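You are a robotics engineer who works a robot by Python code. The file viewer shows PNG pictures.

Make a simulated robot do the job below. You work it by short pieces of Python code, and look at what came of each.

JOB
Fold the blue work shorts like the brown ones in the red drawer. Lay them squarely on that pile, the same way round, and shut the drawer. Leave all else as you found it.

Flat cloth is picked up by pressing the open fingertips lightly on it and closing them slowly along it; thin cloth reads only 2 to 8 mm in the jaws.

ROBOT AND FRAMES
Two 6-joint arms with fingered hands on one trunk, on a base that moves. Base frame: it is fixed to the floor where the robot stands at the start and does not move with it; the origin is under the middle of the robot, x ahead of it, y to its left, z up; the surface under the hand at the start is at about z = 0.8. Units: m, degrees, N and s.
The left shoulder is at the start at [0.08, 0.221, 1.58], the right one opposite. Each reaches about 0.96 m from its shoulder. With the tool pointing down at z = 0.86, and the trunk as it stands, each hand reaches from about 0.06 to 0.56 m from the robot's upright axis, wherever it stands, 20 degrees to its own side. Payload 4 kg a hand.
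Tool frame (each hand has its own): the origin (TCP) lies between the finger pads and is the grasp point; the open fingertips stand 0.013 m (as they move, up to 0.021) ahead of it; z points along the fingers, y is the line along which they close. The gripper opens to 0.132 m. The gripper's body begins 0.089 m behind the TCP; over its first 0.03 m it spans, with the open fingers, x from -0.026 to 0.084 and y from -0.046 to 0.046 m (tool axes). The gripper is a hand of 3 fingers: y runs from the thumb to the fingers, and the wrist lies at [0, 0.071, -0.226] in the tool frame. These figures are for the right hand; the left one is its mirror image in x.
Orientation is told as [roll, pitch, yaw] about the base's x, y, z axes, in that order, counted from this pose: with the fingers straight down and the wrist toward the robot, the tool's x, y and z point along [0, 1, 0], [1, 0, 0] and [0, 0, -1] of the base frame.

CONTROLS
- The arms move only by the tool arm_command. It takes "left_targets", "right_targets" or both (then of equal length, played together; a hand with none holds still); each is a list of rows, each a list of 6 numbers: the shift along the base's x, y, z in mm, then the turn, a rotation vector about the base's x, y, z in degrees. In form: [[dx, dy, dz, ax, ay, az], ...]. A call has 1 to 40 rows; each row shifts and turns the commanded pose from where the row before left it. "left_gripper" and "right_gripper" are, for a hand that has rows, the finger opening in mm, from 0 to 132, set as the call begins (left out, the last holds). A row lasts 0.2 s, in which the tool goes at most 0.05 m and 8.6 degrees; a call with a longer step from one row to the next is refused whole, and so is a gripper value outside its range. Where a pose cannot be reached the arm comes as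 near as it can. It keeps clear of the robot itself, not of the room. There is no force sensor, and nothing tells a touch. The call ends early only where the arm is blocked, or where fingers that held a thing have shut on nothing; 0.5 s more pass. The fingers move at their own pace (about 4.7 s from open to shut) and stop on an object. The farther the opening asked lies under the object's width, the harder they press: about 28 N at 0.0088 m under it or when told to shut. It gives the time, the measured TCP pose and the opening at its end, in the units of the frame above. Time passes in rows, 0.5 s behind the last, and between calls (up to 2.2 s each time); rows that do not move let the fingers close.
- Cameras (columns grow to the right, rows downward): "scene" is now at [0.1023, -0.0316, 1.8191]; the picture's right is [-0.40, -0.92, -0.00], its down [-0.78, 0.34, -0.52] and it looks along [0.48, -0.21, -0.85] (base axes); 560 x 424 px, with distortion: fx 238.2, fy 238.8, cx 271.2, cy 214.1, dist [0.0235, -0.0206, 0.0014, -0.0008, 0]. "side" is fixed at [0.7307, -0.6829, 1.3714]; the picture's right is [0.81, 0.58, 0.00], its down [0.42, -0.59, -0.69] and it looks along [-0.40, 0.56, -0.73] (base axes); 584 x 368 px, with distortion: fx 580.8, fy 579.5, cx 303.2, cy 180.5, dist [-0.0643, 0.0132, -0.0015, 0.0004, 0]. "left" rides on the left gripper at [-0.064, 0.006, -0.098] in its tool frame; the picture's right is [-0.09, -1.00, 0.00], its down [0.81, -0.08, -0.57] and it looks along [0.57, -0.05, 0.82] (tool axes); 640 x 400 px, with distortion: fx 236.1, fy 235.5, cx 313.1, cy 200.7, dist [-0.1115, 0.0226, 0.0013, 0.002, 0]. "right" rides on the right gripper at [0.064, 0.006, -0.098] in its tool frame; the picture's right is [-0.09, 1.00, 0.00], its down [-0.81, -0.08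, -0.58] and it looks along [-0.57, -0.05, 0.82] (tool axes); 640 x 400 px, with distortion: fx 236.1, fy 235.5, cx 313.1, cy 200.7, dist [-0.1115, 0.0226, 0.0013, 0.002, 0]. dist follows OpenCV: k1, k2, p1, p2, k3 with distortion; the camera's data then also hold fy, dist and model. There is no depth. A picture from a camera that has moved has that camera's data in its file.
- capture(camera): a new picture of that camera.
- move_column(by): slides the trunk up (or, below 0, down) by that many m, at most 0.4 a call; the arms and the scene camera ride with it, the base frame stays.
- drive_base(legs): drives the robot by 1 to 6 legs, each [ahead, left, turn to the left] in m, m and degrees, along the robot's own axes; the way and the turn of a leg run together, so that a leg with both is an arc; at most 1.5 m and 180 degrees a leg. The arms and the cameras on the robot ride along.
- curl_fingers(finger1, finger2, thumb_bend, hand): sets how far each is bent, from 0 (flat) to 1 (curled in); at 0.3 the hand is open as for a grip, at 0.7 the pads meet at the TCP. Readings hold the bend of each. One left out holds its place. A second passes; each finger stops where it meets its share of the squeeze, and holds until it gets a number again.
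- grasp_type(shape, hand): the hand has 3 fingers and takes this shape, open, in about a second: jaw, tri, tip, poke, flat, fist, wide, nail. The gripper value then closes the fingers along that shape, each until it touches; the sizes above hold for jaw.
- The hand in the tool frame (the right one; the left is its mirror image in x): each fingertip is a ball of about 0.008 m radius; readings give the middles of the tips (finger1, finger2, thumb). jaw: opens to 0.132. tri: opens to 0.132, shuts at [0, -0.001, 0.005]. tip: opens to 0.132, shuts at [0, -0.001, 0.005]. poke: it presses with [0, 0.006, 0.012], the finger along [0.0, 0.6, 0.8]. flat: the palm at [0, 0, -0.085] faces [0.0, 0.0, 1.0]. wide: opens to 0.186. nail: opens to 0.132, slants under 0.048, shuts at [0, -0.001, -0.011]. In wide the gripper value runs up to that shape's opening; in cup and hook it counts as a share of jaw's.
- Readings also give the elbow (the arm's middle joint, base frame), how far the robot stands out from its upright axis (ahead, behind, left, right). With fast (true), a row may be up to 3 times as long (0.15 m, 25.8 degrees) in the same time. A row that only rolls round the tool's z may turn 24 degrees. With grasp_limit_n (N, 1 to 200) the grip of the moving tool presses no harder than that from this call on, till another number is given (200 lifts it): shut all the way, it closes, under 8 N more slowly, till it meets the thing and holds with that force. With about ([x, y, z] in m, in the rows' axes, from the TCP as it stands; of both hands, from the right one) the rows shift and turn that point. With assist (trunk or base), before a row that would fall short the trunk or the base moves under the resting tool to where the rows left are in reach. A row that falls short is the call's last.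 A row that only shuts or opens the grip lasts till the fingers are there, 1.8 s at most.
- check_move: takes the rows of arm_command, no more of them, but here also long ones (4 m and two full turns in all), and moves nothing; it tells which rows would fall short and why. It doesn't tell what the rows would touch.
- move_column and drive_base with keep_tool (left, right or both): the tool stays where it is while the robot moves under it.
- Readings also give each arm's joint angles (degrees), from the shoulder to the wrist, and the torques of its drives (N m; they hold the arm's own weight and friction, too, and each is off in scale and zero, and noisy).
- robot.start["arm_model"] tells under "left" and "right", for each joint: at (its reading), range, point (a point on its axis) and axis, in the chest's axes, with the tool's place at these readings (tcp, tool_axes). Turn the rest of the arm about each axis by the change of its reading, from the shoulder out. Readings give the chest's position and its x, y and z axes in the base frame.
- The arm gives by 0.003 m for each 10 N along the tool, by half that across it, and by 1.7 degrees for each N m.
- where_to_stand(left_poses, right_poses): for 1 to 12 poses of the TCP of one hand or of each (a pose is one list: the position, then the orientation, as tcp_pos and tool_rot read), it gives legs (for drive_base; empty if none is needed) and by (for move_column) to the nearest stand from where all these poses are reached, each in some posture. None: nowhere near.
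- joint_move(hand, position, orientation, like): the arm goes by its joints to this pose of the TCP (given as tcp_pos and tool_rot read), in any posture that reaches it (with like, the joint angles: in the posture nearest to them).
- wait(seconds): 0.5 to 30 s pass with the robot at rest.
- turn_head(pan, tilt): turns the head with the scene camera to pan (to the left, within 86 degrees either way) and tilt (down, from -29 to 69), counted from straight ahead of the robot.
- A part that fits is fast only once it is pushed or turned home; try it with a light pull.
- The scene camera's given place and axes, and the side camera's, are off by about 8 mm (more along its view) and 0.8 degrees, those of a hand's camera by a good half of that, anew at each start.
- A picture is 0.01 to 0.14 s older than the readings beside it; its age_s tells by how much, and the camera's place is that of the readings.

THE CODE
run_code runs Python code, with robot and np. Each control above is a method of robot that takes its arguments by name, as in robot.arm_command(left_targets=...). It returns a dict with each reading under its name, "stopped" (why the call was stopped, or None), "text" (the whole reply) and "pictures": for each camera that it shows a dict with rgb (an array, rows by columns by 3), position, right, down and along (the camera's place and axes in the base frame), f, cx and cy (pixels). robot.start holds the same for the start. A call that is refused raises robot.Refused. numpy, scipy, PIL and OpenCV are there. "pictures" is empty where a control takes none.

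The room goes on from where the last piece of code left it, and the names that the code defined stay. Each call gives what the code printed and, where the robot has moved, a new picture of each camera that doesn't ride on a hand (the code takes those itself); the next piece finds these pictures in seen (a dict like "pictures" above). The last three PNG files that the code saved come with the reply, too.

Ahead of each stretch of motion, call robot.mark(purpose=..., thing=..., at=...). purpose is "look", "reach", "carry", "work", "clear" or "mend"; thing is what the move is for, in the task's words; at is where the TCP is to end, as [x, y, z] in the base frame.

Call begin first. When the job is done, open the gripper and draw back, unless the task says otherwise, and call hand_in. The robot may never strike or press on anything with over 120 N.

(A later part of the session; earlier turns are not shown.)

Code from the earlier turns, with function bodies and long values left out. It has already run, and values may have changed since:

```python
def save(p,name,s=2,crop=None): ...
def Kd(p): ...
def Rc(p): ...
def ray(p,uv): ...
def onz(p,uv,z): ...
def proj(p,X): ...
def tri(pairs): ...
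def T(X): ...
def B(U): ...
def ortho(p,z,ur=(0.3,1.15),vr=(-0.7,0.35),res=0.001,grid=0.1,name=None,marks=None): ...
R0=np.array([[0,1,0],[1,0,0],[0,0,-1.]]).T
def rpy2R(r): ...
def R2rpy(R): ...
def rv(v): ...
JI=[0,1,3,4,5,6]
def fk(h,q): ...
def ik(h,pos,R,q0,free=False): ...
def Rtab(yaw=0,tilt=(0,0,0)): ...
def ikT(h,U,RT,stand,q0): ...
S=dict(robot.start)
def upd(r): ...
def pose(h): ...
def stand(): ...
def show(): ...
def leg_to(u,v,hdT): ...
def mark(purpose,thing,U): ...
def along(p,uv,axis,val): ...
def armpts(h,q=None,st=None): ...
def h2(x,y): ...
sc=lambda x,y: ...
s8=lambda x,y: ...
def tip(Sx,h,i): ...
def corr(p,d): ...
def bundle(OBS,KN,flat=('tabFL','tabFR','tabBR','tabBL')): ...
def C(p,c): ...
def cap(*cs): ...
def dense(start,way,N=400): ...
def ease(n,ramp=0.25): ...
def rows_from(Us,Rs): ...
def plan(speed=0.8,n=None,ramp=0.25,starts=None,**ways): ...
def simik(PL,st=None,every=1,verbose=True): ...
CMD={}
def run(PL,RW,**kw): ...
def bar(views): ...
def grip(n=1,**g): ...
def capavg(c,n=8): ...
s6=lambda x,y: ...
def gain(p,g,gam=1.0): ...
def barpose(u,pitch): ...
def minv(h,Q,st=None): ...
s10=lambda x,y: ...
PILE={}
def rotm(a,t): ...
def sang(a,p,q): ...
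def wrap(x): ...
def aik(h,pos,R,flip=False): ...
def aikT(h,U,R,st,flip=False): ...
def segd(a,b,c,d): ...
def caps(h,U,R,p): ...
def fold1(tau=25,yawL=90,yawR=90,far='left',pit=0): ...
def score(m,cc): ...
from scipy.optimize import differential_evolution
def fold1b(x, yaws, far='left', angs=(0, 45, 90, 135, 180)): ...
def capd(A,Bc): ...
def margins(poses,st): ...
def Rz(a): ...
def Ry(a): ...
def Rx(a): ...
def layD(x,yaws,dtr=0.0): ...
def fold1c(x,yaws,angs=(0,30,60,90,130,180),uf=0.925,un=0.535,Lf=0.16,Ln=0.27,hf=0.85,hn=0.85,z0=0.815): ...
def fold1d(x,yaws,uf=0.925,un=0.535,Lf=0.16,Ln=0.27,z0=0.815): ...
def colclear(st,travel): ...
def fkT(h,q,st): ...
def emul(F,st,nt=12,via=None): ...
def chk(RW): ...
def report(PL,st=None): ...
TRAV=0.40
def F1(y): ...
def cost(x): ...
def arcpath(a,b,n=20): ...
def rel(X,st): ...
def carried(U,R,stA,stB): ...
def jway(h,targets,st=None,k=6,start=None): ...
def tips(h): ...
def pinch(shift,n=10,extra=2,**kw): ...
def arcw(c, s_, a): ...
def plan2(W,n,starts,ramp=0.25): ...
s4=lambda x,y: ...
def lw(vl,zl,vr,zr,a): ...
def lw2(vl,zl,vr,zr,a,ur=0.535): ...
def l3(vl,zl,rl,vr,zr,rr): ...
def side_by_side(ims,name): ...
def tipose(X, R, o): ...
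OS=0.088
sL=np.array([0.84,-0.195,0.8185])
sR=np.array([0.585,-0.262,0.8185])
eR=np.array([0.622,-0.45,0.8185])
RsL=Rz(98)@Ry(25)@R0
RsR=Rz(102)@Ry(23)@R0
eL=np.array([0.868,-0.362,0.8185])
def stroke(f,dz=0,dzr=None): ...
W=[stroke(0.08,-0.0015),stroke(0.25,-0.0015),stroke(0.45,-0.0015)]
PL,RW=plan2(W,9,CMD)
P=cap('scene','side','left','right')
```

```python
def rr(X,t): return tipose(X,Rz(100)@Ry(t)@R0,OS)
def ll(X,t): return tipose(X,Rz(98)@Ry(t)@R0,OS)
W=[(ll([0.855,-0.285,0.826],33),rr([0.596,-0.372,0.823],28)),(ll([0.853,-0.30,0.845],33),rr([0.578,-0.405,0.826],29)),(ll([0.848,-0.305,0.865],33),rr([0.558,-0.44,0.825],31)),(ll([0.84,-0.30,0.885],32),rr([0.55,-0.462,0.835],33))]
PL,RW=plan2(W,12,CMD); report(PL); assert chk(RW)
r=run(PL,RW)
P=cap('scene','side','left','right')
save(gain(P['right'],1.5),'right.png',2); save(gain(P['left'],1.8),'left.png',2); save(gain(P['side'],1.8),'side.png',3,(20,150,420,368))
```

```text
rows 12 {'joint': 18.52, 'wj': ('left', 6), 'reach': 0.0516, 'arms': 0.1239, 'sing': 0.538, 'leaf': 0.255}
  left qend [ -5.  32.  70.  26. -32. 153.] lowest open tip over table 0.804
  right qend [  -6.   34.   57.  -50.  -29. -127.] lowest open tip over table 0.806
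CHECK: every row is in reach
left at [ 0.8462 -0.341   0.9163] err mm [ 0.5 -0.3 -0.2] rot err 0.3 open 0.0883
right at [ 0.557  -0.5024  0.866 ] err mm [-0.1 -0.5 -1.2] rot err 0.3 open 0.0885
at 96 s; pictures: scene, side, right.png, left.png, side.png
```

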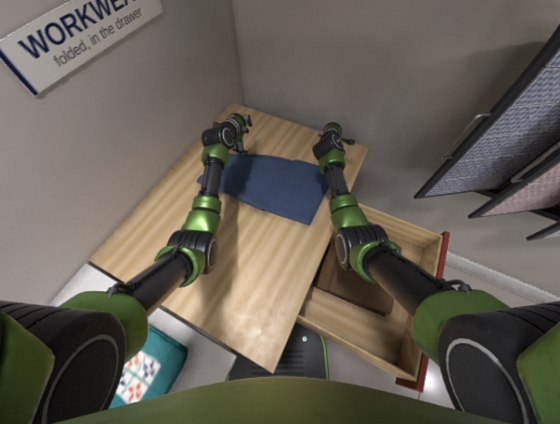

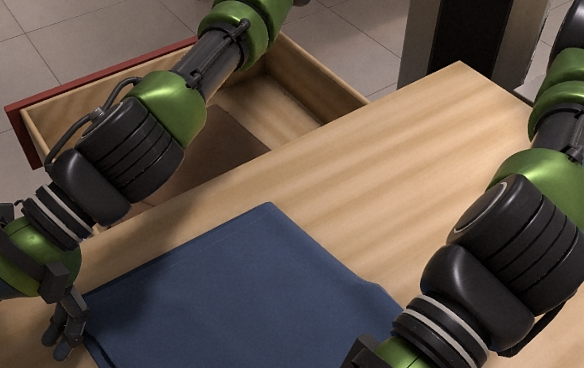

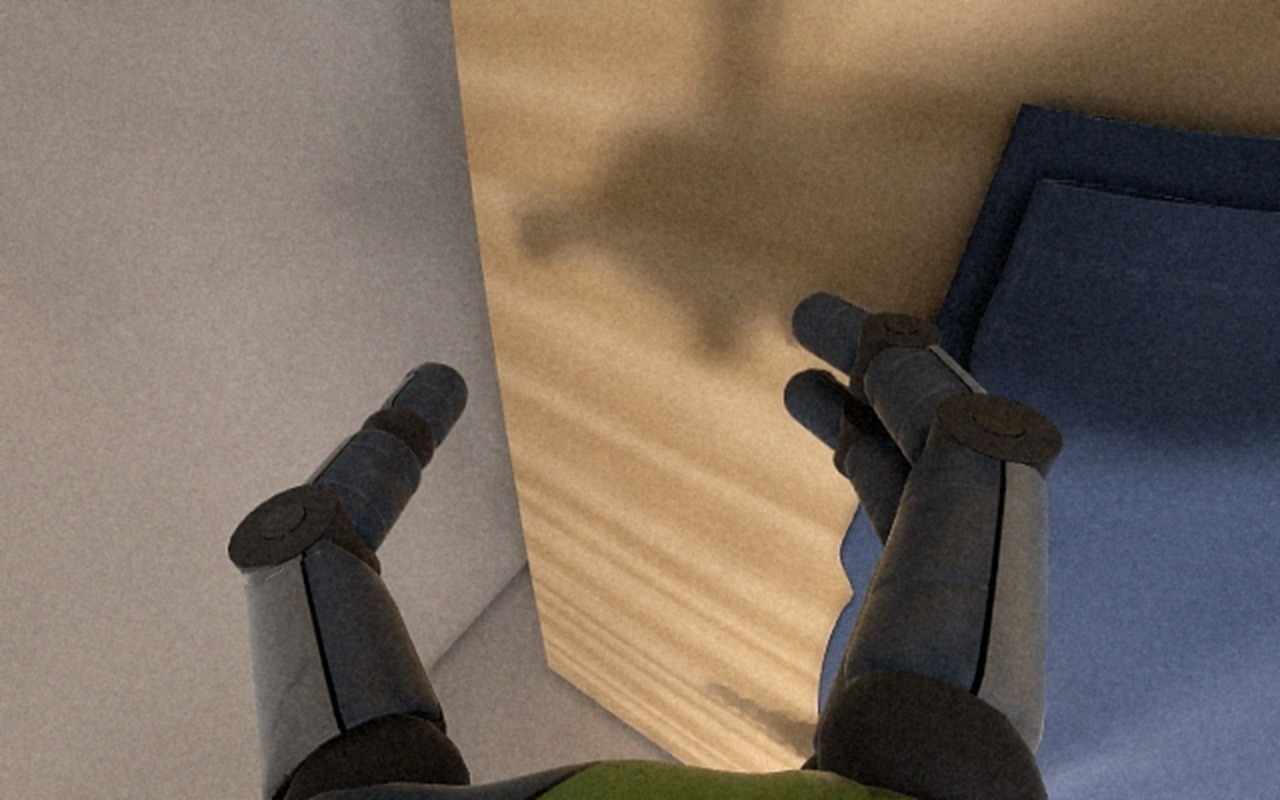

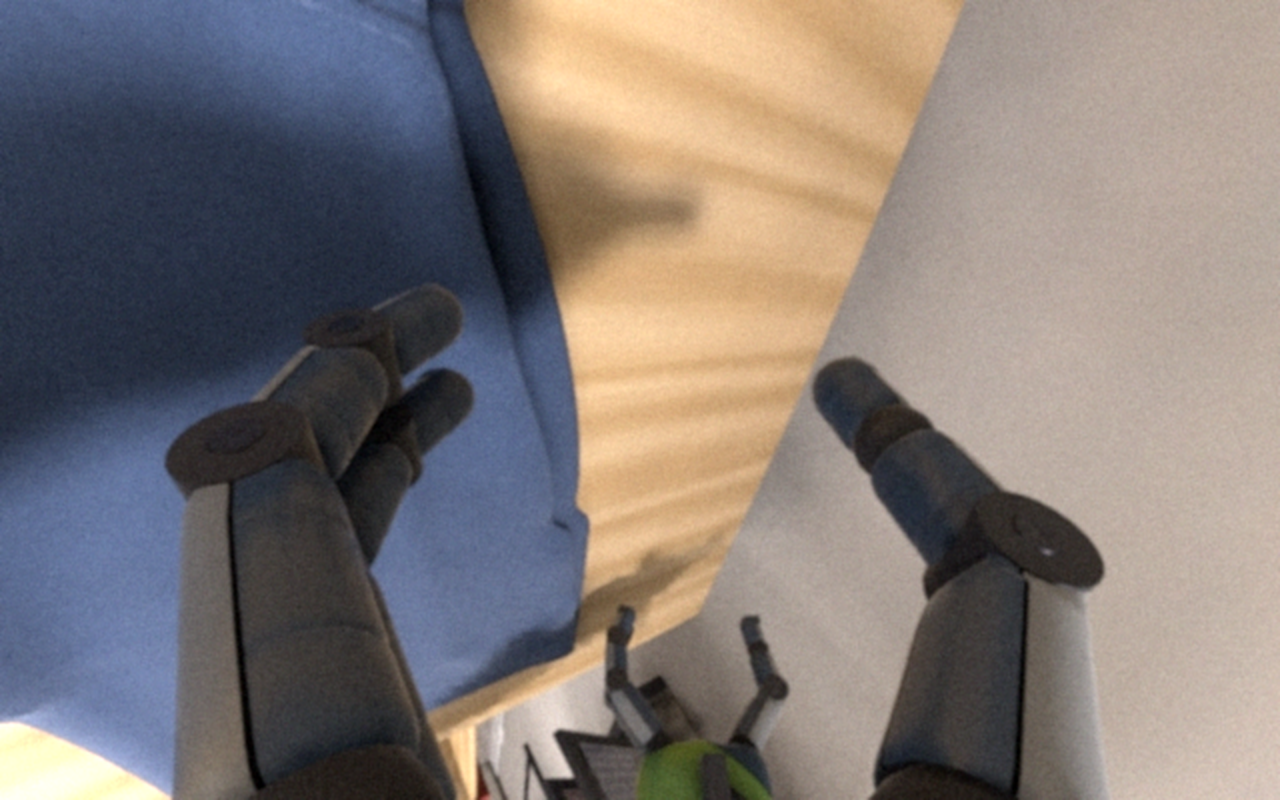

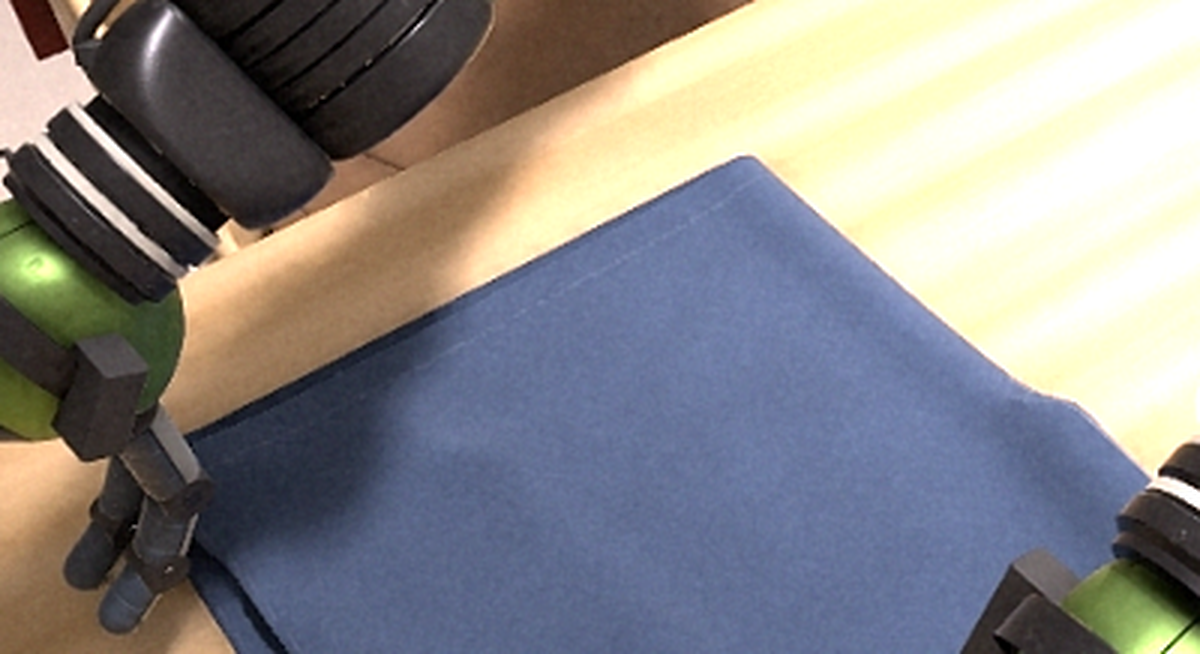

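```python
P11=P
ps=capavg('scene',8)
ortho(gain(ps,1.7),0.809,ur=(0.42,1.02),vr=(-0.5,0.0),res=0.0006,grid=0.05,name='o_scene.png')
PKL=np.array([0.69,-0.176,0.8165]); PKR=np.array([0.69,-0.364,0.8165])
def pickF(x):
    p1,dl,dr=x
    return [{'left':(PKL+[du,0,dz],Ry(p)@Rz(180+dl)@R0),'right':(PKR+[du,0,dz],Ry(p)@Rz(180+dr)@R0)} for du,dz,p in [(0,0.05,0),(0,0,0),(0,0.12,p1/2),(-0.02,0.25,p1)]]
def cost(x): return -score(margins(pickF(x[4:]),x[:4]),colclear(x[:4],TRAV)-0.01)+abs(x[4])*1e-4+(abs(x[5])+abs(x[6]))*4e-4
s=differential_evolution(cost,[(-0.1,0.15),(-0.1,0.25),(-45,10),(1.25,1.5),(-30,0),(-10,10),(-10,10)],popsize=8,maxiter=70,seed=1,polish=False,tol=0)
XD=s.x; print(np.round(XD,3),margins(pickF(XD[4:]),XD[:4]),colclear(XD[:4],TRAV))
for f in pickF(XD[4:]): print([np.round(aikT(h,*f[h],XD[:4])[0][JI]) for h in f],margins([f],XD[:4]))
for cz in (1.339,):
    def cost(x): return -score(margins(pickF(x[3:]),np.r_[x[:3],cz]),colclear(x[:3],TRAV)-0.01)+abs(x[3])*1e-4+(abs(x[4])+abs(x[5]))*4e-4
    s=differential_evolution(cost,[(-0.1,0.15),(-0.1,0.25),(-45,10),(-30,0),(-10,10),(-10,10)],popsize=8,maxiter=60,seed=1,polish=False,tol=0)
    print(cz,np.round(s.x,3),margins(pickF(s.x[3:]),np.r_[s.x[:3],cz]),colclear(s.x[:3],TRAV))
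```

```text
[ -0.009   0.012 -14.155   1.252 -18.895  -3.559   9.916] {'joint': 11.05, 'wj': ('right', 6), 'reach': 0.0548, 'arms': 0.0546, 'sing': 0.543, 'leaf': 0.132} 0.06495794744610164
[array([ -23.,   45.,   64.,  -22.,  -75., -147.]), array([  0.,  45.,  64.,  16., -72., 156.])] {'joint': 16.21, 'wj': ('right', 6), 'reach': 0.0689, 'arms': 0.0546, 'sing': 0.629, 'leaf': 0.142}
[array([ -23.,   43.,   59.,  -23.,  -69., -144.]), array([  0.,  44.,  58.,  17., -66., 154.])] {'joint': 18.38, 'wj': ('right', 6), 'reach': 0.0548, 'arms': 0.0546, 'sing': 0.629, 'leaf': 0.142}
[array([ -25.,   43.,   77.,  -27.,  -79., -149.]), array([  1.,  42.,  79.,  19., -75., 157.])] {'joint': 15.02, 'wj': ('right', 6), 'reach': 0.1086, 'arms': 0.0546, 'sing': 0.594, 'leaf': 0.139}
[array([ -29.,   48.,   90.,  -34.,  -87., -156.]), array([  3.,  46.,  95.,  21., -84., 161.])] {'joint': 11.05, 'wj': ('right', 6), 'reach': 0.1578, 'arms': 0.0546, 'sing': 0.543, 'leaf': 0.132}
1.339 [ -0.001  -0.02  -13.146  -0.414  -0.004   8.582] {'joint': 8.06, 'wj': ('right', 6), 'reach': 0.0401, 'arms': 0.0486, 'sing': 0.588, 'leaf': 0.124} 0.050063091717138034
at 96 s; pictures: o_scene.png
```

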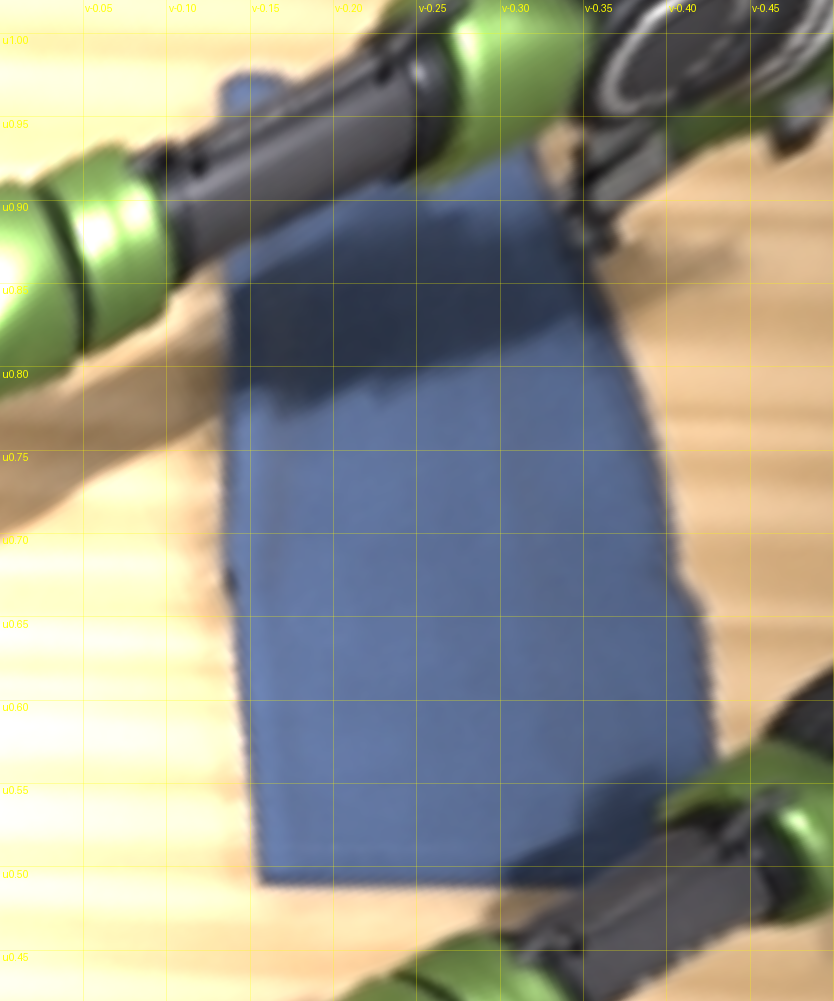

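```python
SD=np.array([-0.005,-0.005,-14.0,1.339]); DL,DR=0,8
RpL=Rz(180+DL)@R0; RpR=Rz(180+DR)@R0
print('pick',margins(pickF([-8,DL,DR]),SD),colclear(SD,TRAV))
a5=np.array([np.cos(np.radians(5)),np.sin(np.radians(5)),0]); b5=np.array([a5[1],-a5[0],0])
FLp=np.array([0.113,-0.036,0])
def layp(a,z,p):
    return {'left':(FLp+a5*a+b5*0.047+[0,0,z],Rz(5)@Ry(p)@RpL),'right':(FLp+a5*a+b5*(0.047+0.188)+[0,0,z],Rz(5)@Ry(p)@RpR)}
LAY=[layp(0.26,1.055,-8),layp(0.26,0.92,-8),layp(0.21,0.83,-10),layp(0.12,0.74,-15),layp(0.042,0.688,-20)]
top=PKL+[-0.02,0,0]; d=LAY[0]['left'][0]
SLY=np.r_[(Rz(5)@(np.r_[SD[:2],0]-[top[0],top[1],0]))[:2]+d[:2],SD[2]+5,SD[3]]; print('lay stand',SLY,d)
for f in LAY: print([np.round(aikT(h,*f[h],SLY)[0][JI]) for h in f],margins([f],SLY))
a=np.array(stand()); pth,leg=arcpath(a,SD); print(leg,np.round([colclear(p_,TRAV) for p_ in pth],3))
for mid in [(-0.02,0.27,-33),(0.0,0.3,-38),(0.03,0.3,-40)]:
    p1_,l1=arcpath(a,np.r_[mid,0]); p2_,l2=arcpath(np.r_[mid,0],SD); print(mid,np.round(l1,2),np.round(l2,2),min(colclear(p_,TRAV) for p_ in p1_[3:]),min(colclear(p_,TRAV) for p_ in p2_))
```

```text
pick {'joint': 9.5, 'wj': ('right', 6), 'reach': 0.0308, 'arms': 0.0478, 'sing': 0.57, 'leaf': 0.128} 0.055761575091234326
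lay stand [-0.3112  0.0514 -9.      1.339 ] [ 0.3761 -0.0602  1.055 ]
[array([ -26.,   43.,   84.,  -28.,  -87., -150.]), array([  0.,  42.,  87.,  16., -83., 162.])] {'joint': 9.86, 'wj': ('right', 6), 'reach': 0.1354, 'arms': 0.0479, 'sing': 0.57, 'leaf': 0.154}
[array([ -26.,   34.,   76.,  -30.,  -72., -141.]), array([  0.,  33.,  78.,  17., -66., 157.])] {'joint': 14.92, 'wj': ('right', 6), 'reach': 0.1043, 'arms': 0.0479, 'sing': 0.57, 'leaf': 0.154}
[array([ -30.,   25.,   76.,  -36.,  -65., -131.]), array([  2.,  21.,  81.,  20., -56., 152.])] {'joint': 20.26, 'wj': ('right', 6), 'reach': 0.1047, 'arms': 0.0479, 'sing': 0.515, 'leaf': 0.133}
[array([ -39.,   13.,   76.,  -49.,  -60., -113.]), array([  6.,   5.,  87.,  31., -44., 138.])] {'joint': 33.57, 'wj': ('right', 6), 'reach': 0.1064, 'arms': 0.0479, 'sing': 0.412, 'leaf': 0.126}
[array([-49.,   7.,  73., -61., -62., -95.]), array([ 11.,  -7.,  89.,  49., -36., 117.])] {'joint': 52.94, 'wj': ('left', 5), 'reach': 0.0977, 'arms': 0.0479, 'sing': 0.324, 'leaf': 0.121}
[-0.08484365342734985, -0.5163965731959234, 49.3] [0.058 0.088 0.118 0.136 0.119 0.1   0.08  0.06  0.038 0.016 0.01  0.007 0.005 0.006 0.01  0.017 0.024 0.031 0.037 0.045 0.056]
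(-0.02, 0.27, -33) [-0.22 -0.34 30.3 ] [ 0.12 -0.25 19.  ] 0.12482891139725458 0.0557615750912343
(0.0, 0.3, -38) [-0.21 -0.31 25.3 ] [ 0.13 -0.28 24.  ] 0.12282466332392528 0.05576157509123432
(0.03, 0.3, -40) [-0.19 -0.29 23.3 ] [ 0.11 -0.29 26.  ] 0.11770666727774093 0.05576157509123427
at 96 s; pictures: none, as the robot has not moved
```

```python
st=stand()
tL=carried(PKL+[-0.01,0.02,0.075],RpL,st,SD); tR=carried(PKR+[-0.01,-0.02,0.075],RpR,st,SD); print(tL[0],tR[0])
def jpath(ends,n,bump,st=None,ramp=0.12):
    st=st or stand(); s=ease(n,ramp); PL={}
    for h,t_ in ends.items():
        q0=aikT(h,*pose(h),st)[0]; q1=aikT(h,*t_,st)[0]
        Q=q0+np.outer(s,q1-q0)+np.outer(np.sin(np.pi*s)**2,bump[h])
        Wp=[fkT(h,q,st) for q in Q]; Us=np.array([w[0] for w in Wp]); Rs=np.array([w[1] for w in Wp])
        Us+=np.outer(1-s,pose(h)[0]-Us[0])+np.outer(s,t_[0]-Us[-1]); Rs[0]=pose(h)[1]; Rs[-1]=t_[1]; PL[h]=(Us,Rs)
    return PL,{h:rows_from(*PL[h]) for h in PL}
def cost(x):
    PL,RW=jpath({'left':tL,'right':tR},16,{'left':[x[0],x[1],0,x[2],x[3],x[4],0],'right':[x[5],x[6],0,x[7],x[8],x[9],0]})
    F=[{h:(PL[h][0][i],PL[h][1][i]) for h in PL} for i in range(1,16)]
    m=margins(F,st); c=0
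    for h in PL:
        Us,Rs=PL[h]; c+=np.linalg.norm(np.diff(Us,axis=0),axis=1).sum()+np.sum([np.linalg.norm(r_[3:]) for r_ in RW[h]])/600
        tz=np.min([(U+R@np.array([0,y,0.012]))[2] for U,R in list(zip(Us,Rs))[2:] for y in (-0.045,0.045)]); c+=30*max(0,0.86-tz)
    return c+30*max(0,0.06-m['arms'])+0.2*max(0,6-m['joint'])+30*max(0,0.06-m['leaf'])
from scipy.optimize import minimize
s=minimize(cost,[0,0,0,0,-35,0,0,0,0,-35],method='Powell',options=dict(maxfev=700,xtol=0.3,ftol=1e-2)); xb=s.x; print(np.round(xb),s.fun)
BUMP={'left':[xb[0],xb[1],0,xb[2],xb[3],xb[4],0],'right':[xb[5],xb[6],0,xb[7],xb[8],xb[9],0]}
PL,RW=jpath({'left':tL,'right':tR},40,BUMP); report(PL)
for h in RW: print(h,max(np.linalg.norm(r_[3:]) for r_ in RW[h]),max(np.linalg.norm(r_[:3]) for r_ in RW[h])); print(np.round(PL[h][0][::5],3), np.round([np.degrees(np.arccos(-R[2,2])) for R in PL[h][1][::5]]))
chk(RW)
```

```text
[ 0.7041 -0.2832  0.892 ] [ 0.5313 -0.4319  0.892 ]
[ -1.  -0.  -0.  -2. -35.  -1.   6.  21.  16. -61.] 2.2027630375292366
rows 40 {'joint': 6.42, 'wj': ('right', 5), 'reach': 0.0513, 'arms': 0.0878, 'sing': 0.571, 'leaf': 0.213}
  left qend [ -22.   37.   68.  -23.  -72. -144.] lowest open tip over table 0.839
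  right qend [  1.  40.  62.  16. -66. 155.] lowest open tip over table 0.821
left 10.617820848163827 14.365840840447767
[[ 0.846 -0.341  0.916]
 [ 0.868 -0.333  0.912]
 [ 0.877 -0.325  0.915]
 [ 0.84  -0.333  0.912]
 [ 0.774 -0.343  0.904]
 [ 0.708 -0.349  0.905]
 [ 0.67  -0.34   0.904]
 [ 0.681 -0.31   0.893]
 [ 0.704 -0.283  0.892]] [32. 34. 50. 58. 55. 51. 41. 17.  0.]
right 11.796343559553408 18.737235555835927
[[ 0.557 -0.502  0.866]
 [ 0.585 -0.498  0.88 ]
 [ 0.609 -0.504  0.96 ]
 [ 0.595 -0.495  1.036]
 [ 0.556 -0.478  1.061]
 [ 0.514 -0.486  1.033]
 [ 0.489 -0.491  0.964]
 [ 0.504 -0.463  0.899]
 [ 0.531 -0.432  0.892]] [33. 35. 54. 61. 55. 49. 40. 17.  0.]
CHECK: every row is in reach
at 96 s; pictures: scene, side
```

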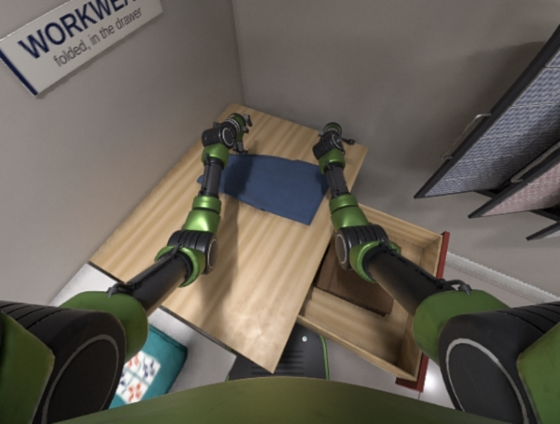

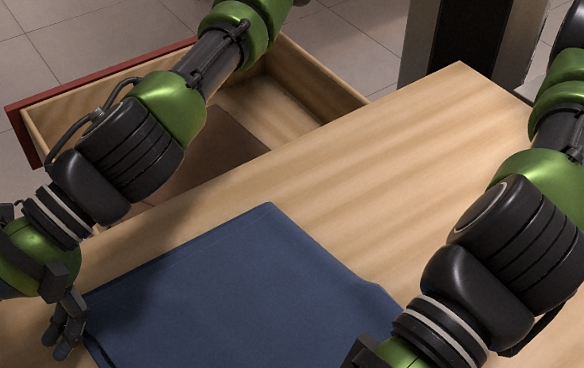

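```python
BUMP={'left':[0,0,0,0,0,-33,0],'right':[0,6,0,4,5,-42,0]}
PL,RW=jpath({'left':tL,'right':tR},28,BUMP,ramp=0.15); report(PL)
for h in RW: print(h,max(np.linalg.norm(r_[3:]) for r_ in RW[h])); print(np.round(PL[h][0][::4],3))
m=margins([{h:(PL[h][0][i],PL[h][1][i]) for h in PL} for i in range(29)],st); assert m['arms']>0.05 and m['joint']>4
assert chk(RW)
mark('reach','blue work shorts, cross fold',PKR+[0,0,0.07])
r=run(PL,RW,left_gripper=60,right_gripper=60,fast=True); assert not r['stopped']; show()
P=cap('scene','side','left','right')
a=np.array(stand()); mid=np.array([0.05,0.255,-40,0])
p1_,l1=arcpath(a,mid); p2_,l2=arcpath(mid,SD); print(l1,l2,np.round([colclear(p_,TRAV) for p_ in p1_+p2_],3))
save(gain(P['scene'],1.3),'scene.png',4,(130,90,400,300))
```

```text
rows 28 {'joint': 16.61, 'wj': ('right', 6), 'reach': 0.0513, 'arms': 0.0878, 'sing': 0.571, 'leaf': 0.213}
  left qend [ -22.   37.   68.  -23.  -72. -144.] lowest open tip over table 0.847
  right qend [  1.  40.  62.  16. -66. 155.] lowest open tip over table 0.821
left 15.368265853965811
[[ 0.846 -0.341  0.916]
 [ 0.87  -0.333  0.913]
 [ 0.877 -0.328  0.919]
 [ 0.823 -0.344  0.917]
 [ 0.74  -0.355  0.913]
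 [ 0.678 -0.348  0.91 ]
 [ 0.68  -0.313  0.894]
 [ 0.704 -0.283  0.892]]
right 15.981753460123677
[[ 0.557 -0.502  0.866]
 [ 0.586 -0.498  0.876]
 [ 0.601 -0.518  0.934]
 [ 0.557 -0.536  0.976]
 [ 0.501 -0.534  0.979]
 [ 0.473 -0.515  0.943]
 [ 0.499 -0.468  0.895]
 [ 0.531 -0.432  0.892]]
CHECK: every row is in reach
left at [ 0.7039 -0.2825  0.8919] err mm [-0.2  0.7 -0.1] rot err 0.3 open 0.0597
right at [ 0.5305 -0.4324  0.8925] err mm [-0.7 -0.6  0.5] rot err 0.5 open 0.0599
left U [ 0.7039 -0.2825  0.8919] rpyT [  0.1  -0.3 130.8] open 0.0597 q [-21.6, 37.0, 0.0, 68.9, -22.8, -72.9, -144.2]
right U [ 0.5305 -0.4324  0.8925] rpyT [  0.4   0.3 138.7] open 0.0599 q [0.9, 39.6, 0.0, 64.3, 15.5, -66.4, 155.7]
stand [  0.371   0.334 -63.3     1.339] t 103.3
[-0.13816682823946203, -0.30309558969225436, 23.299999999999997] [0.06962804787715916, -0.2588463808848023, 26.0] [0.059 0.078 0.097 0.116 0.136 0.155 0.155 0.15  0.143 0.137 0.13  0.123 0.116 0.108 0.102 0.098 0.097 0.098 0.102 0.107 0.111 0.111 0.107 0.101 0.096 0.092
 0.086 0.083 0.079 0.075 0.073 0.069 0.067 0.064 0.062 0.062 0.058 0.058 0.057 0.056 0.058 0.056]
at 103 s; pictures: scene, side, scene.png
```

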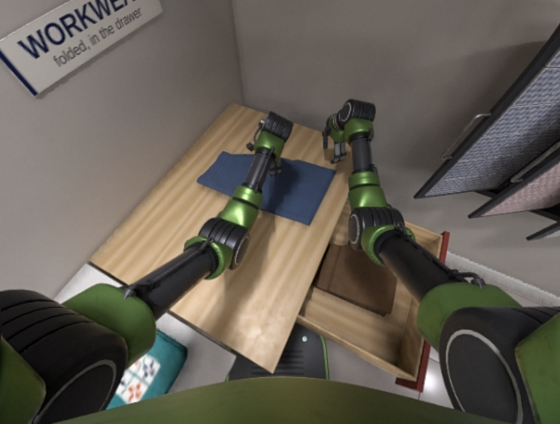

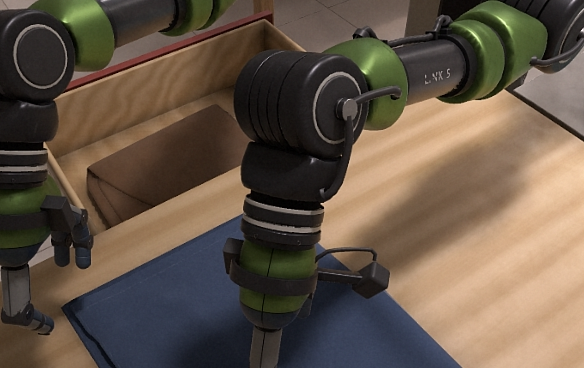

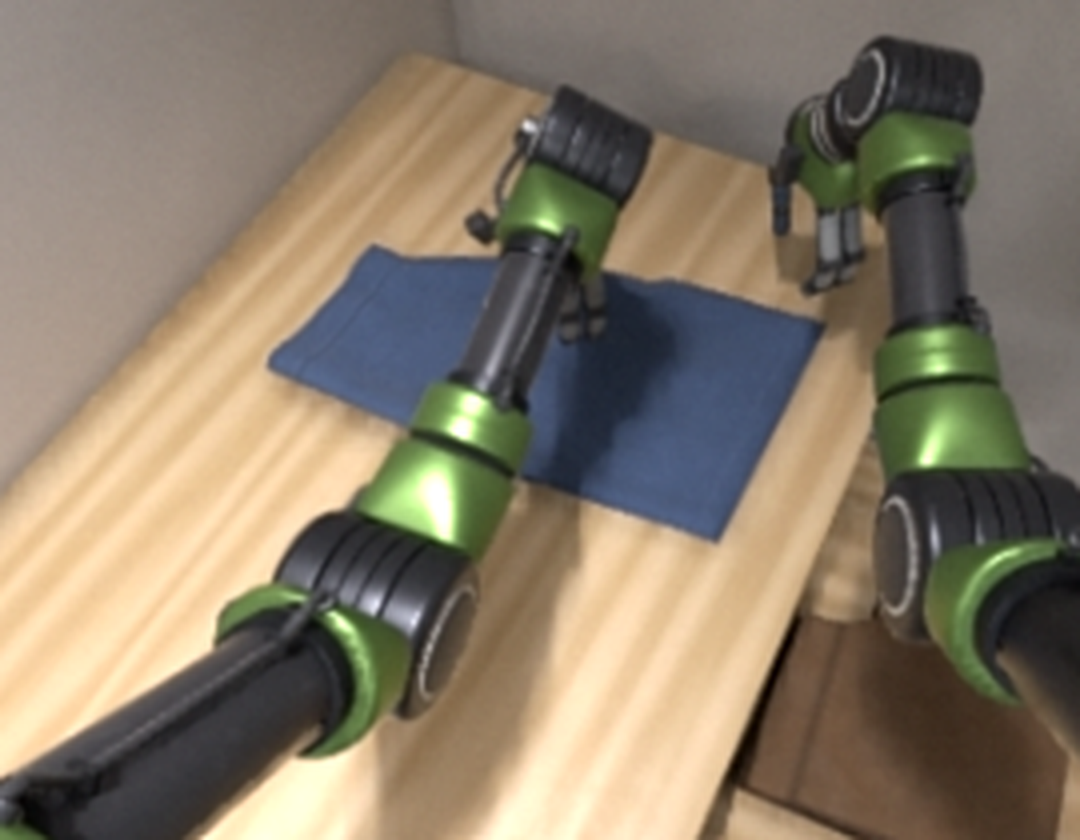

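```python
st=stand(); worst=1
for p_ in p1_+p2_:
    s_=np.r_[p_[:3],st[3]]; ps_={h:carried(*pose(h),s_,st) for h in ('left','right')}
    worst=min(worst,margins([ps_],s_)['leaf'])
print('leaf clearance',worst); assert worst>0.08
r=upd(robot.drive_base(legs=[l1,l2])); show(); assert not r['stopped']
ps=capavg('scene',6); P=cap('side','left','right'); P['scene']=ps
save(gain(ps,1.3),'scene.png',4,(130,90,400,380))
a=ortho(gain(P['left'],1.8),0.809,ur=(0.45,1.0),vr=(-0.47,-0.1),res=0.0006,grid=0.05)
b=ortho(gain(P['right'],1.6),0.809,ur=(0.45,1.0),vr=(-0.47,-0.1),res=0.0006,grid=0.05)
side_by_side([a,b],'o_hands.png')
print(margins(pickF([-8,DL,DR]),stand()))
```

```text
leaf clearance 0.126
left U [ 0.6767 -0.1666  0.8921] rpyT [  0.1  -0.3 179.1] open 0.0597 q [-21.6, 37.0, 0.0, 69.0, -22.8, -73.0, -144.2]
right U [ 0.6737 -0.396   0.8925] rpyT [   0.1    0.2 -172.9] open 0.0599 q [1.0, 39.8, 0.0, 64.0, 15.8, -66.5, 155.7]
stand [ -0.005  -0.005 -14.8     1.339] t 107.8
{'joint': 9.54, 'wj': ('right', 6), 'reach': 0.0278, 'arms': 0.0478, 'sing': 0.573, 'leaf': 0.128}
at 108 s; pictures: scene, side, scene.png, o_hands.png
```

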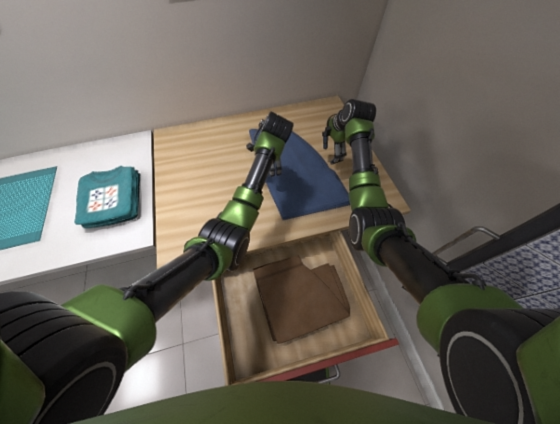

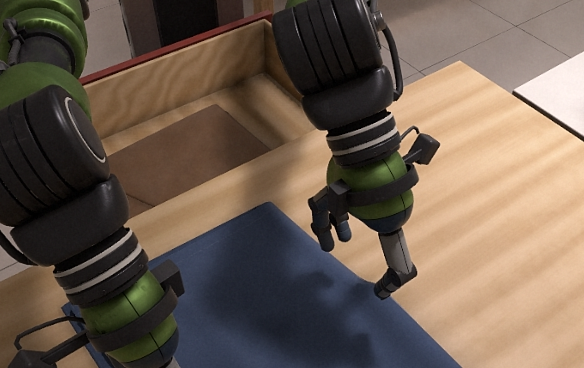

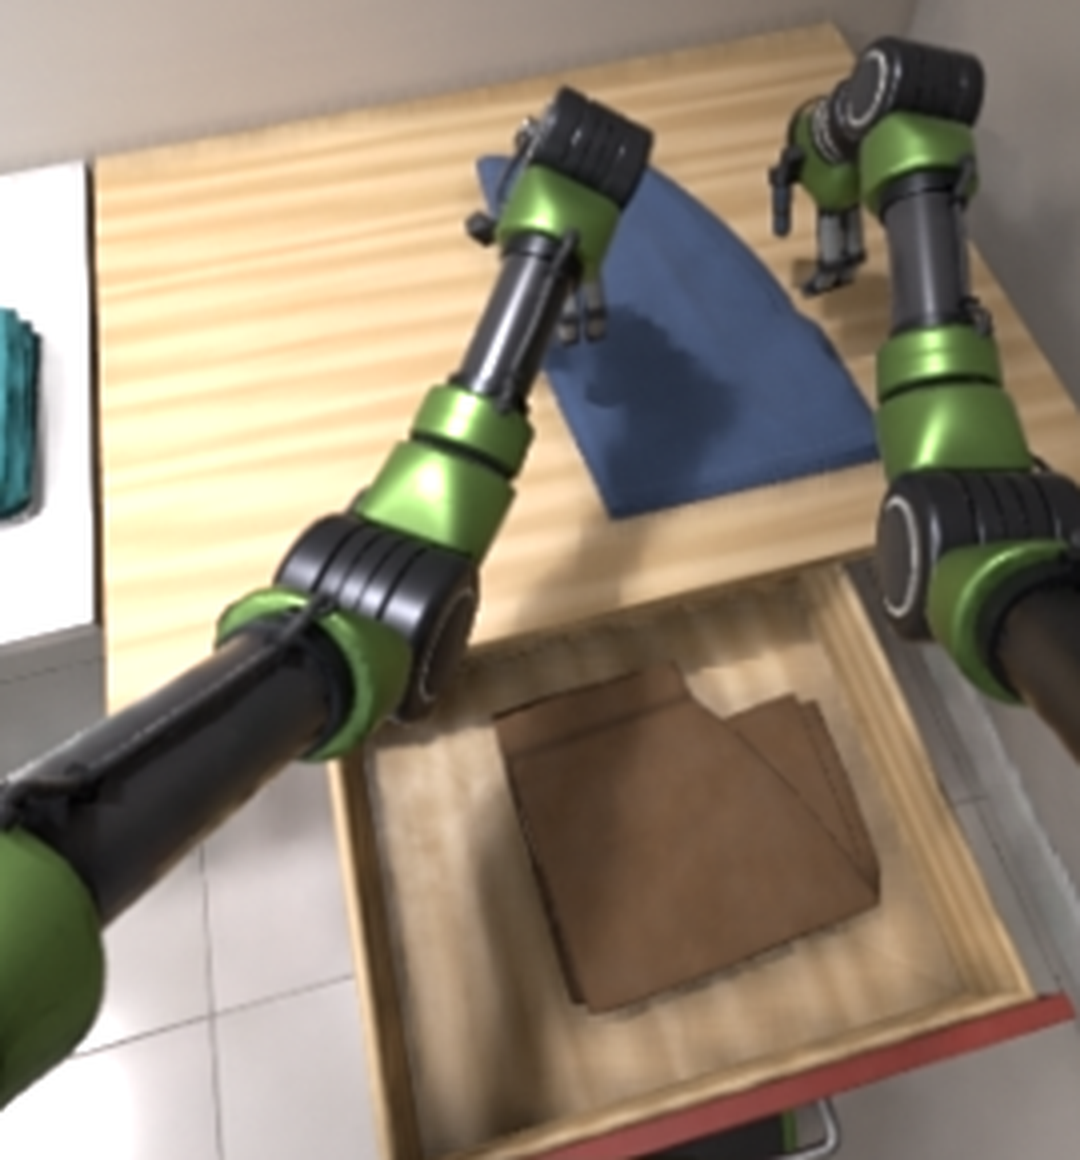

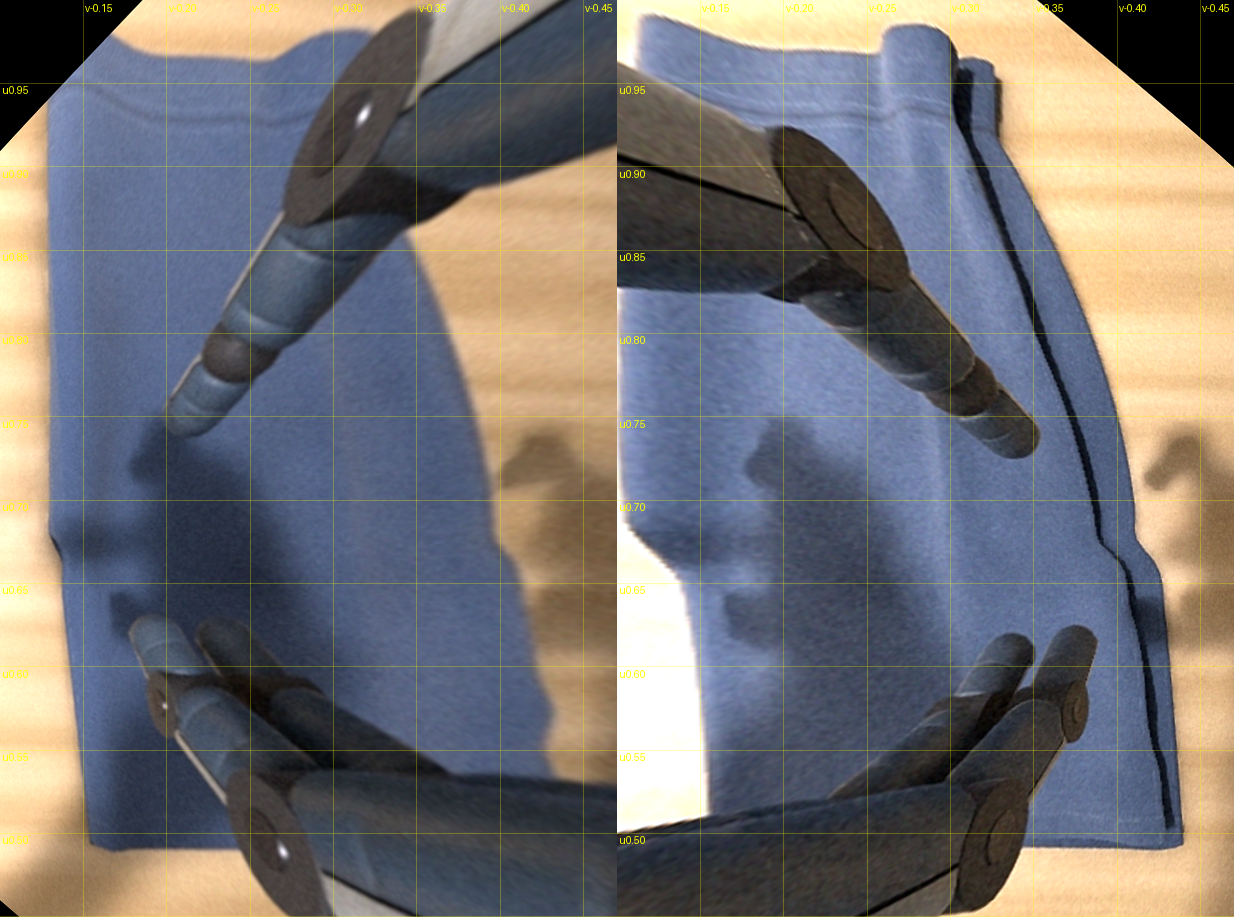

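```python
P12=P
ortho(gain(ps,1.7),0.658,ur=(0.0,0.48),vr=(-0.42,0.18),res=0.0006,grid=0.05,name='o_scene.png')
s4=lambda x,y:(130+x/4-.375,90+y/4-.375)
for nm,uv,z in [('FL',(592,1013),0.661),('FR',(879,902),0.661),('waistL',(496,717),0.655),('waistR',(676,664),0.656),('hem1',(793,695),0.652),('hem2',(817,702),0.65)]:
    print(nm,T(onz(ps,s4(*uv),z)),PILE[nm]-[0.032,0,0])
PKL=np.array([0.69,-0.171,0.8155]); PKR=np.array([0.69,-0.353,0.8155])
W=[((PKL+[0,0,0.025],RpL),(PKR+[0,0,0.025],RpR)),((PKL,RpL),(PKR,RpR))]
PL,RW=plan2(W,9,{h:pose(h) for h in ('left','right')},ramp=0.35); report(PL); assert chk(RW)
mark('reach','blue work shorts, cross fold',PKR)
r=run(PL,RW,left_gripper=70,right_gripper=70); print(S['left_joint torques'],S['right_joint torques'],tips('left'),tips('right'),sep='\n')
P=cap('scene','side','left','right')
save(gain(P['right'],1.6),'right.png',2); save(gain(P['left'],1.8),'left.png',2)
```

```text
FL [ 0.1124 -0.039   0.661 ] [ 0.1135 -0.0365  0.6614]
FR [ 0.1326 -0.3071  0.661 ] [ 0.1332 -0.3082  0.6611]
waistL [ 0.3815 -0.0134  0.655 ] [ 0.3819 -0.0079  0.6525]
waistR [ 0.3881 -0.2009  0.656 ] [ 0.3931 -0.1988  0.6565]
hem1 [ 0.3295 -0.3042  0.652 ] [ 0.3334 -0.3047  0.6525]
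hem2 [ 0.3174 -0.3251  0.65  ] [ 0.3205 -0.3234  0.6502]
rows 9 {'joint': 15.25, 'wj': ('right', 6), 'reach': 0.0295, 'arms': 0.0418, 'sing': 0.599, 'leaf': 0.12}
  left qend [ -21.   40.   51.  -26.  -59. -137.] lowest open tip over table 0.811
  right qend [ -3.  42.  47.  16. -52. 154.] lowest open tip over table 0.81
CHECK: every row is in reach
left at [ 0.6902 -0.1713  0.8181] err mm [ 0.2 -0.3  2.6] rot err 0.4 open 0.0699
right at [ 0.6903 -0.3531  0.8179] err mm [ 0.3 -0.1  2.4] rot err 0.1 open 0.0692
[-1.22, 22.45, 2.67, 8.88, -0.02, 0.21, -0.07]
[-0.41, 17.24, -0.49, 3.41, 0.17, 0.47, 0.06]
[[ 0.647  -0.1589  0.813 ]
 [ 0.6466 -0.1827  0.8133]
 [ 0.7344 -0.1717  0.814 ]]
[[ 0.6482 -0.371   0.8129]
 [ 0.6459 -0.3478  0.8126]
 [ 0.7344 -0.3463  0.8141]]
at 110 s; pictures: scene, side, o_scene.png, right.png, left.png
```

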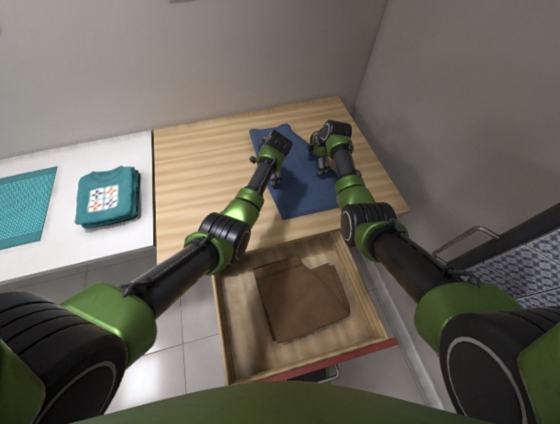

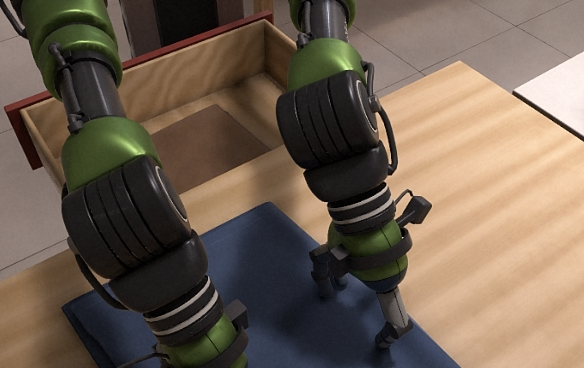

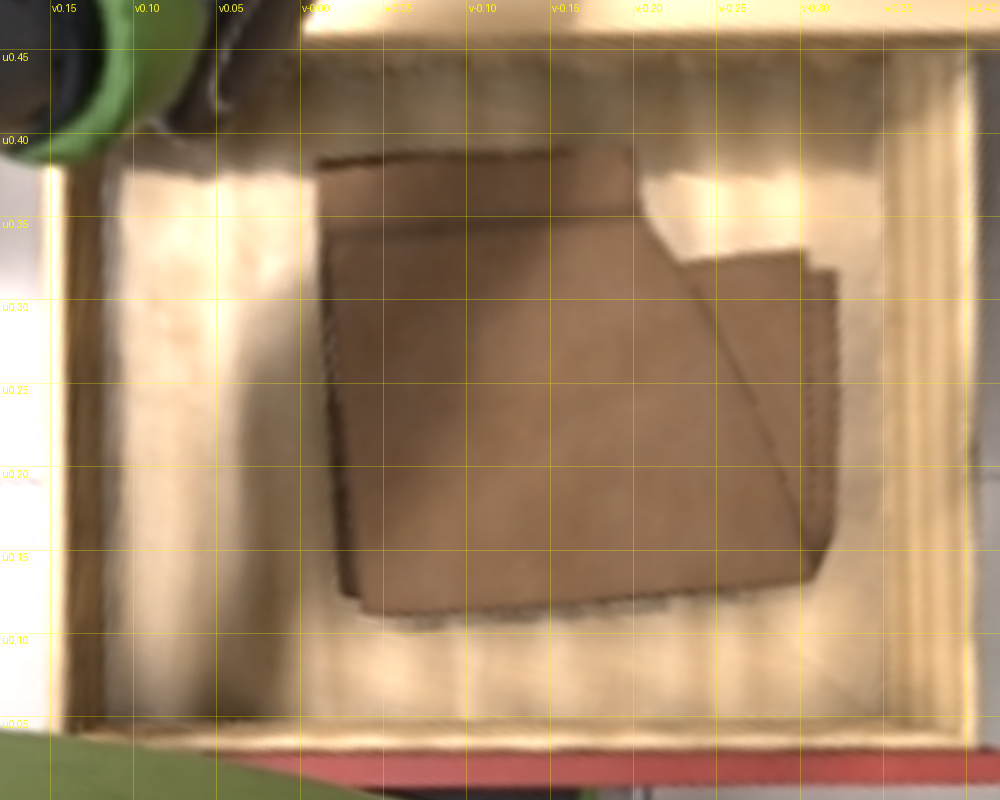

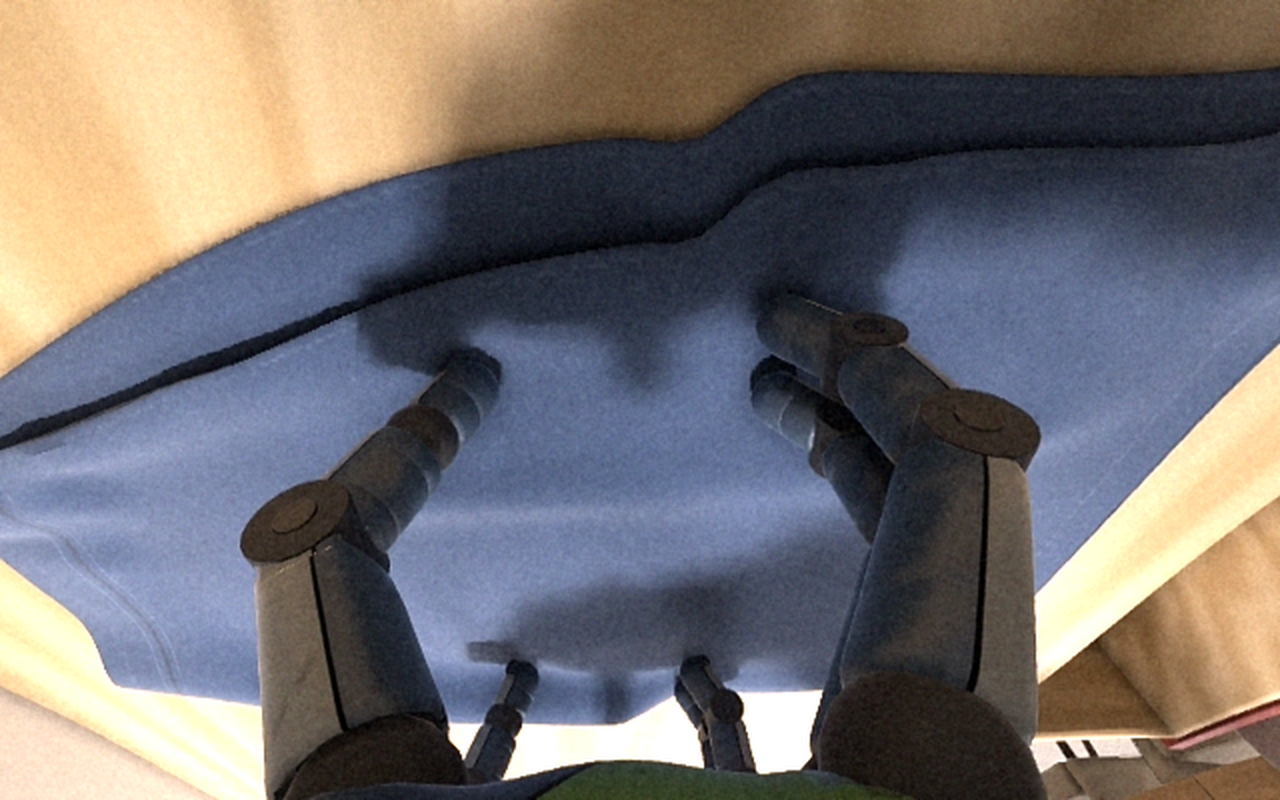

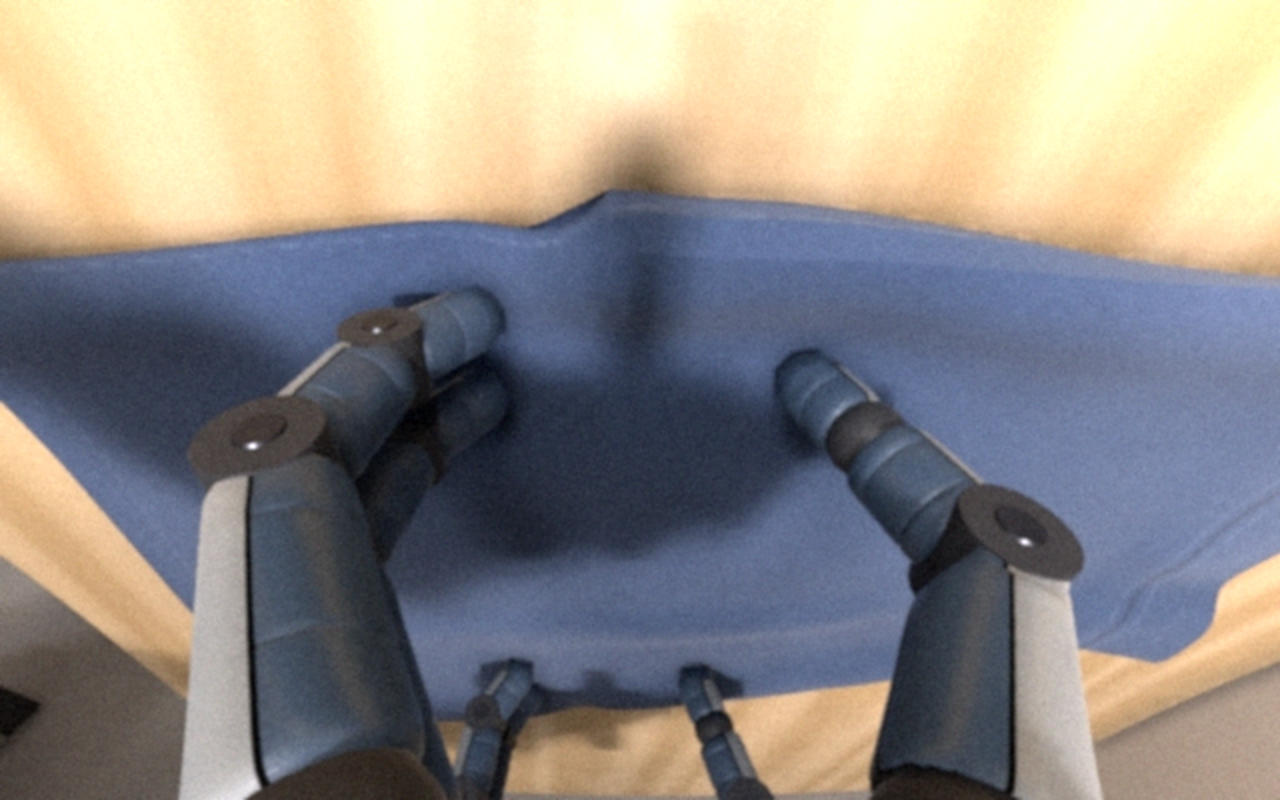

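```python
mark('work','blue work shorts, cross fold',PKR)
PL={h:(np.array([CMD[h][0]]+[CMD[h][0]-[0,0,0.0008]]*13),np.array([CMD[h][1]]*14)) for h in ('left','right')}
RW={h:rows_from(*PL[h]) for h in PL}
r=run(PL,RW,left_gripper=0,right_gripper=0)
print(S['left_joint torques'],S['right_joint torques'],S['left_fingertips'],S['right_fingertips'],sep='\n')
P=cap('scene','side','left','right')
save(gain(P['right'],1.7),'right.png',2); save(gain(P['left'],1.8),'left.png',2)
```

```text
left at [ 0.6903 -0.1721  0.8179] err mm [ 0.3 -1.1  3.2] rot err 0.4 open 0.0086
right at [ 0.6905 -0.353   0.8189] err mm [0.5 0.  4.2] rot err 0.1 open 0.0068
[0.24, 21.25, 2.36, 8.29, -0.77, -0.29, -0.28]
[0.57, 15.34, -0.35, 2.63, -0.25, 0.59, -0.06]
[[-0.012, 0.0138, 0.0048], [0.0122, 0.0135, 0.0052], [-0.0008, -0.0071, 0.0024]]
[[0.0118, 0.0103, 0.0054], [-0.0119, 0.0116, 0.0049], [-0.0007, -0.0108, 0.0031]]
at 117 s; pictures: scene, side, right.png, left.png
```

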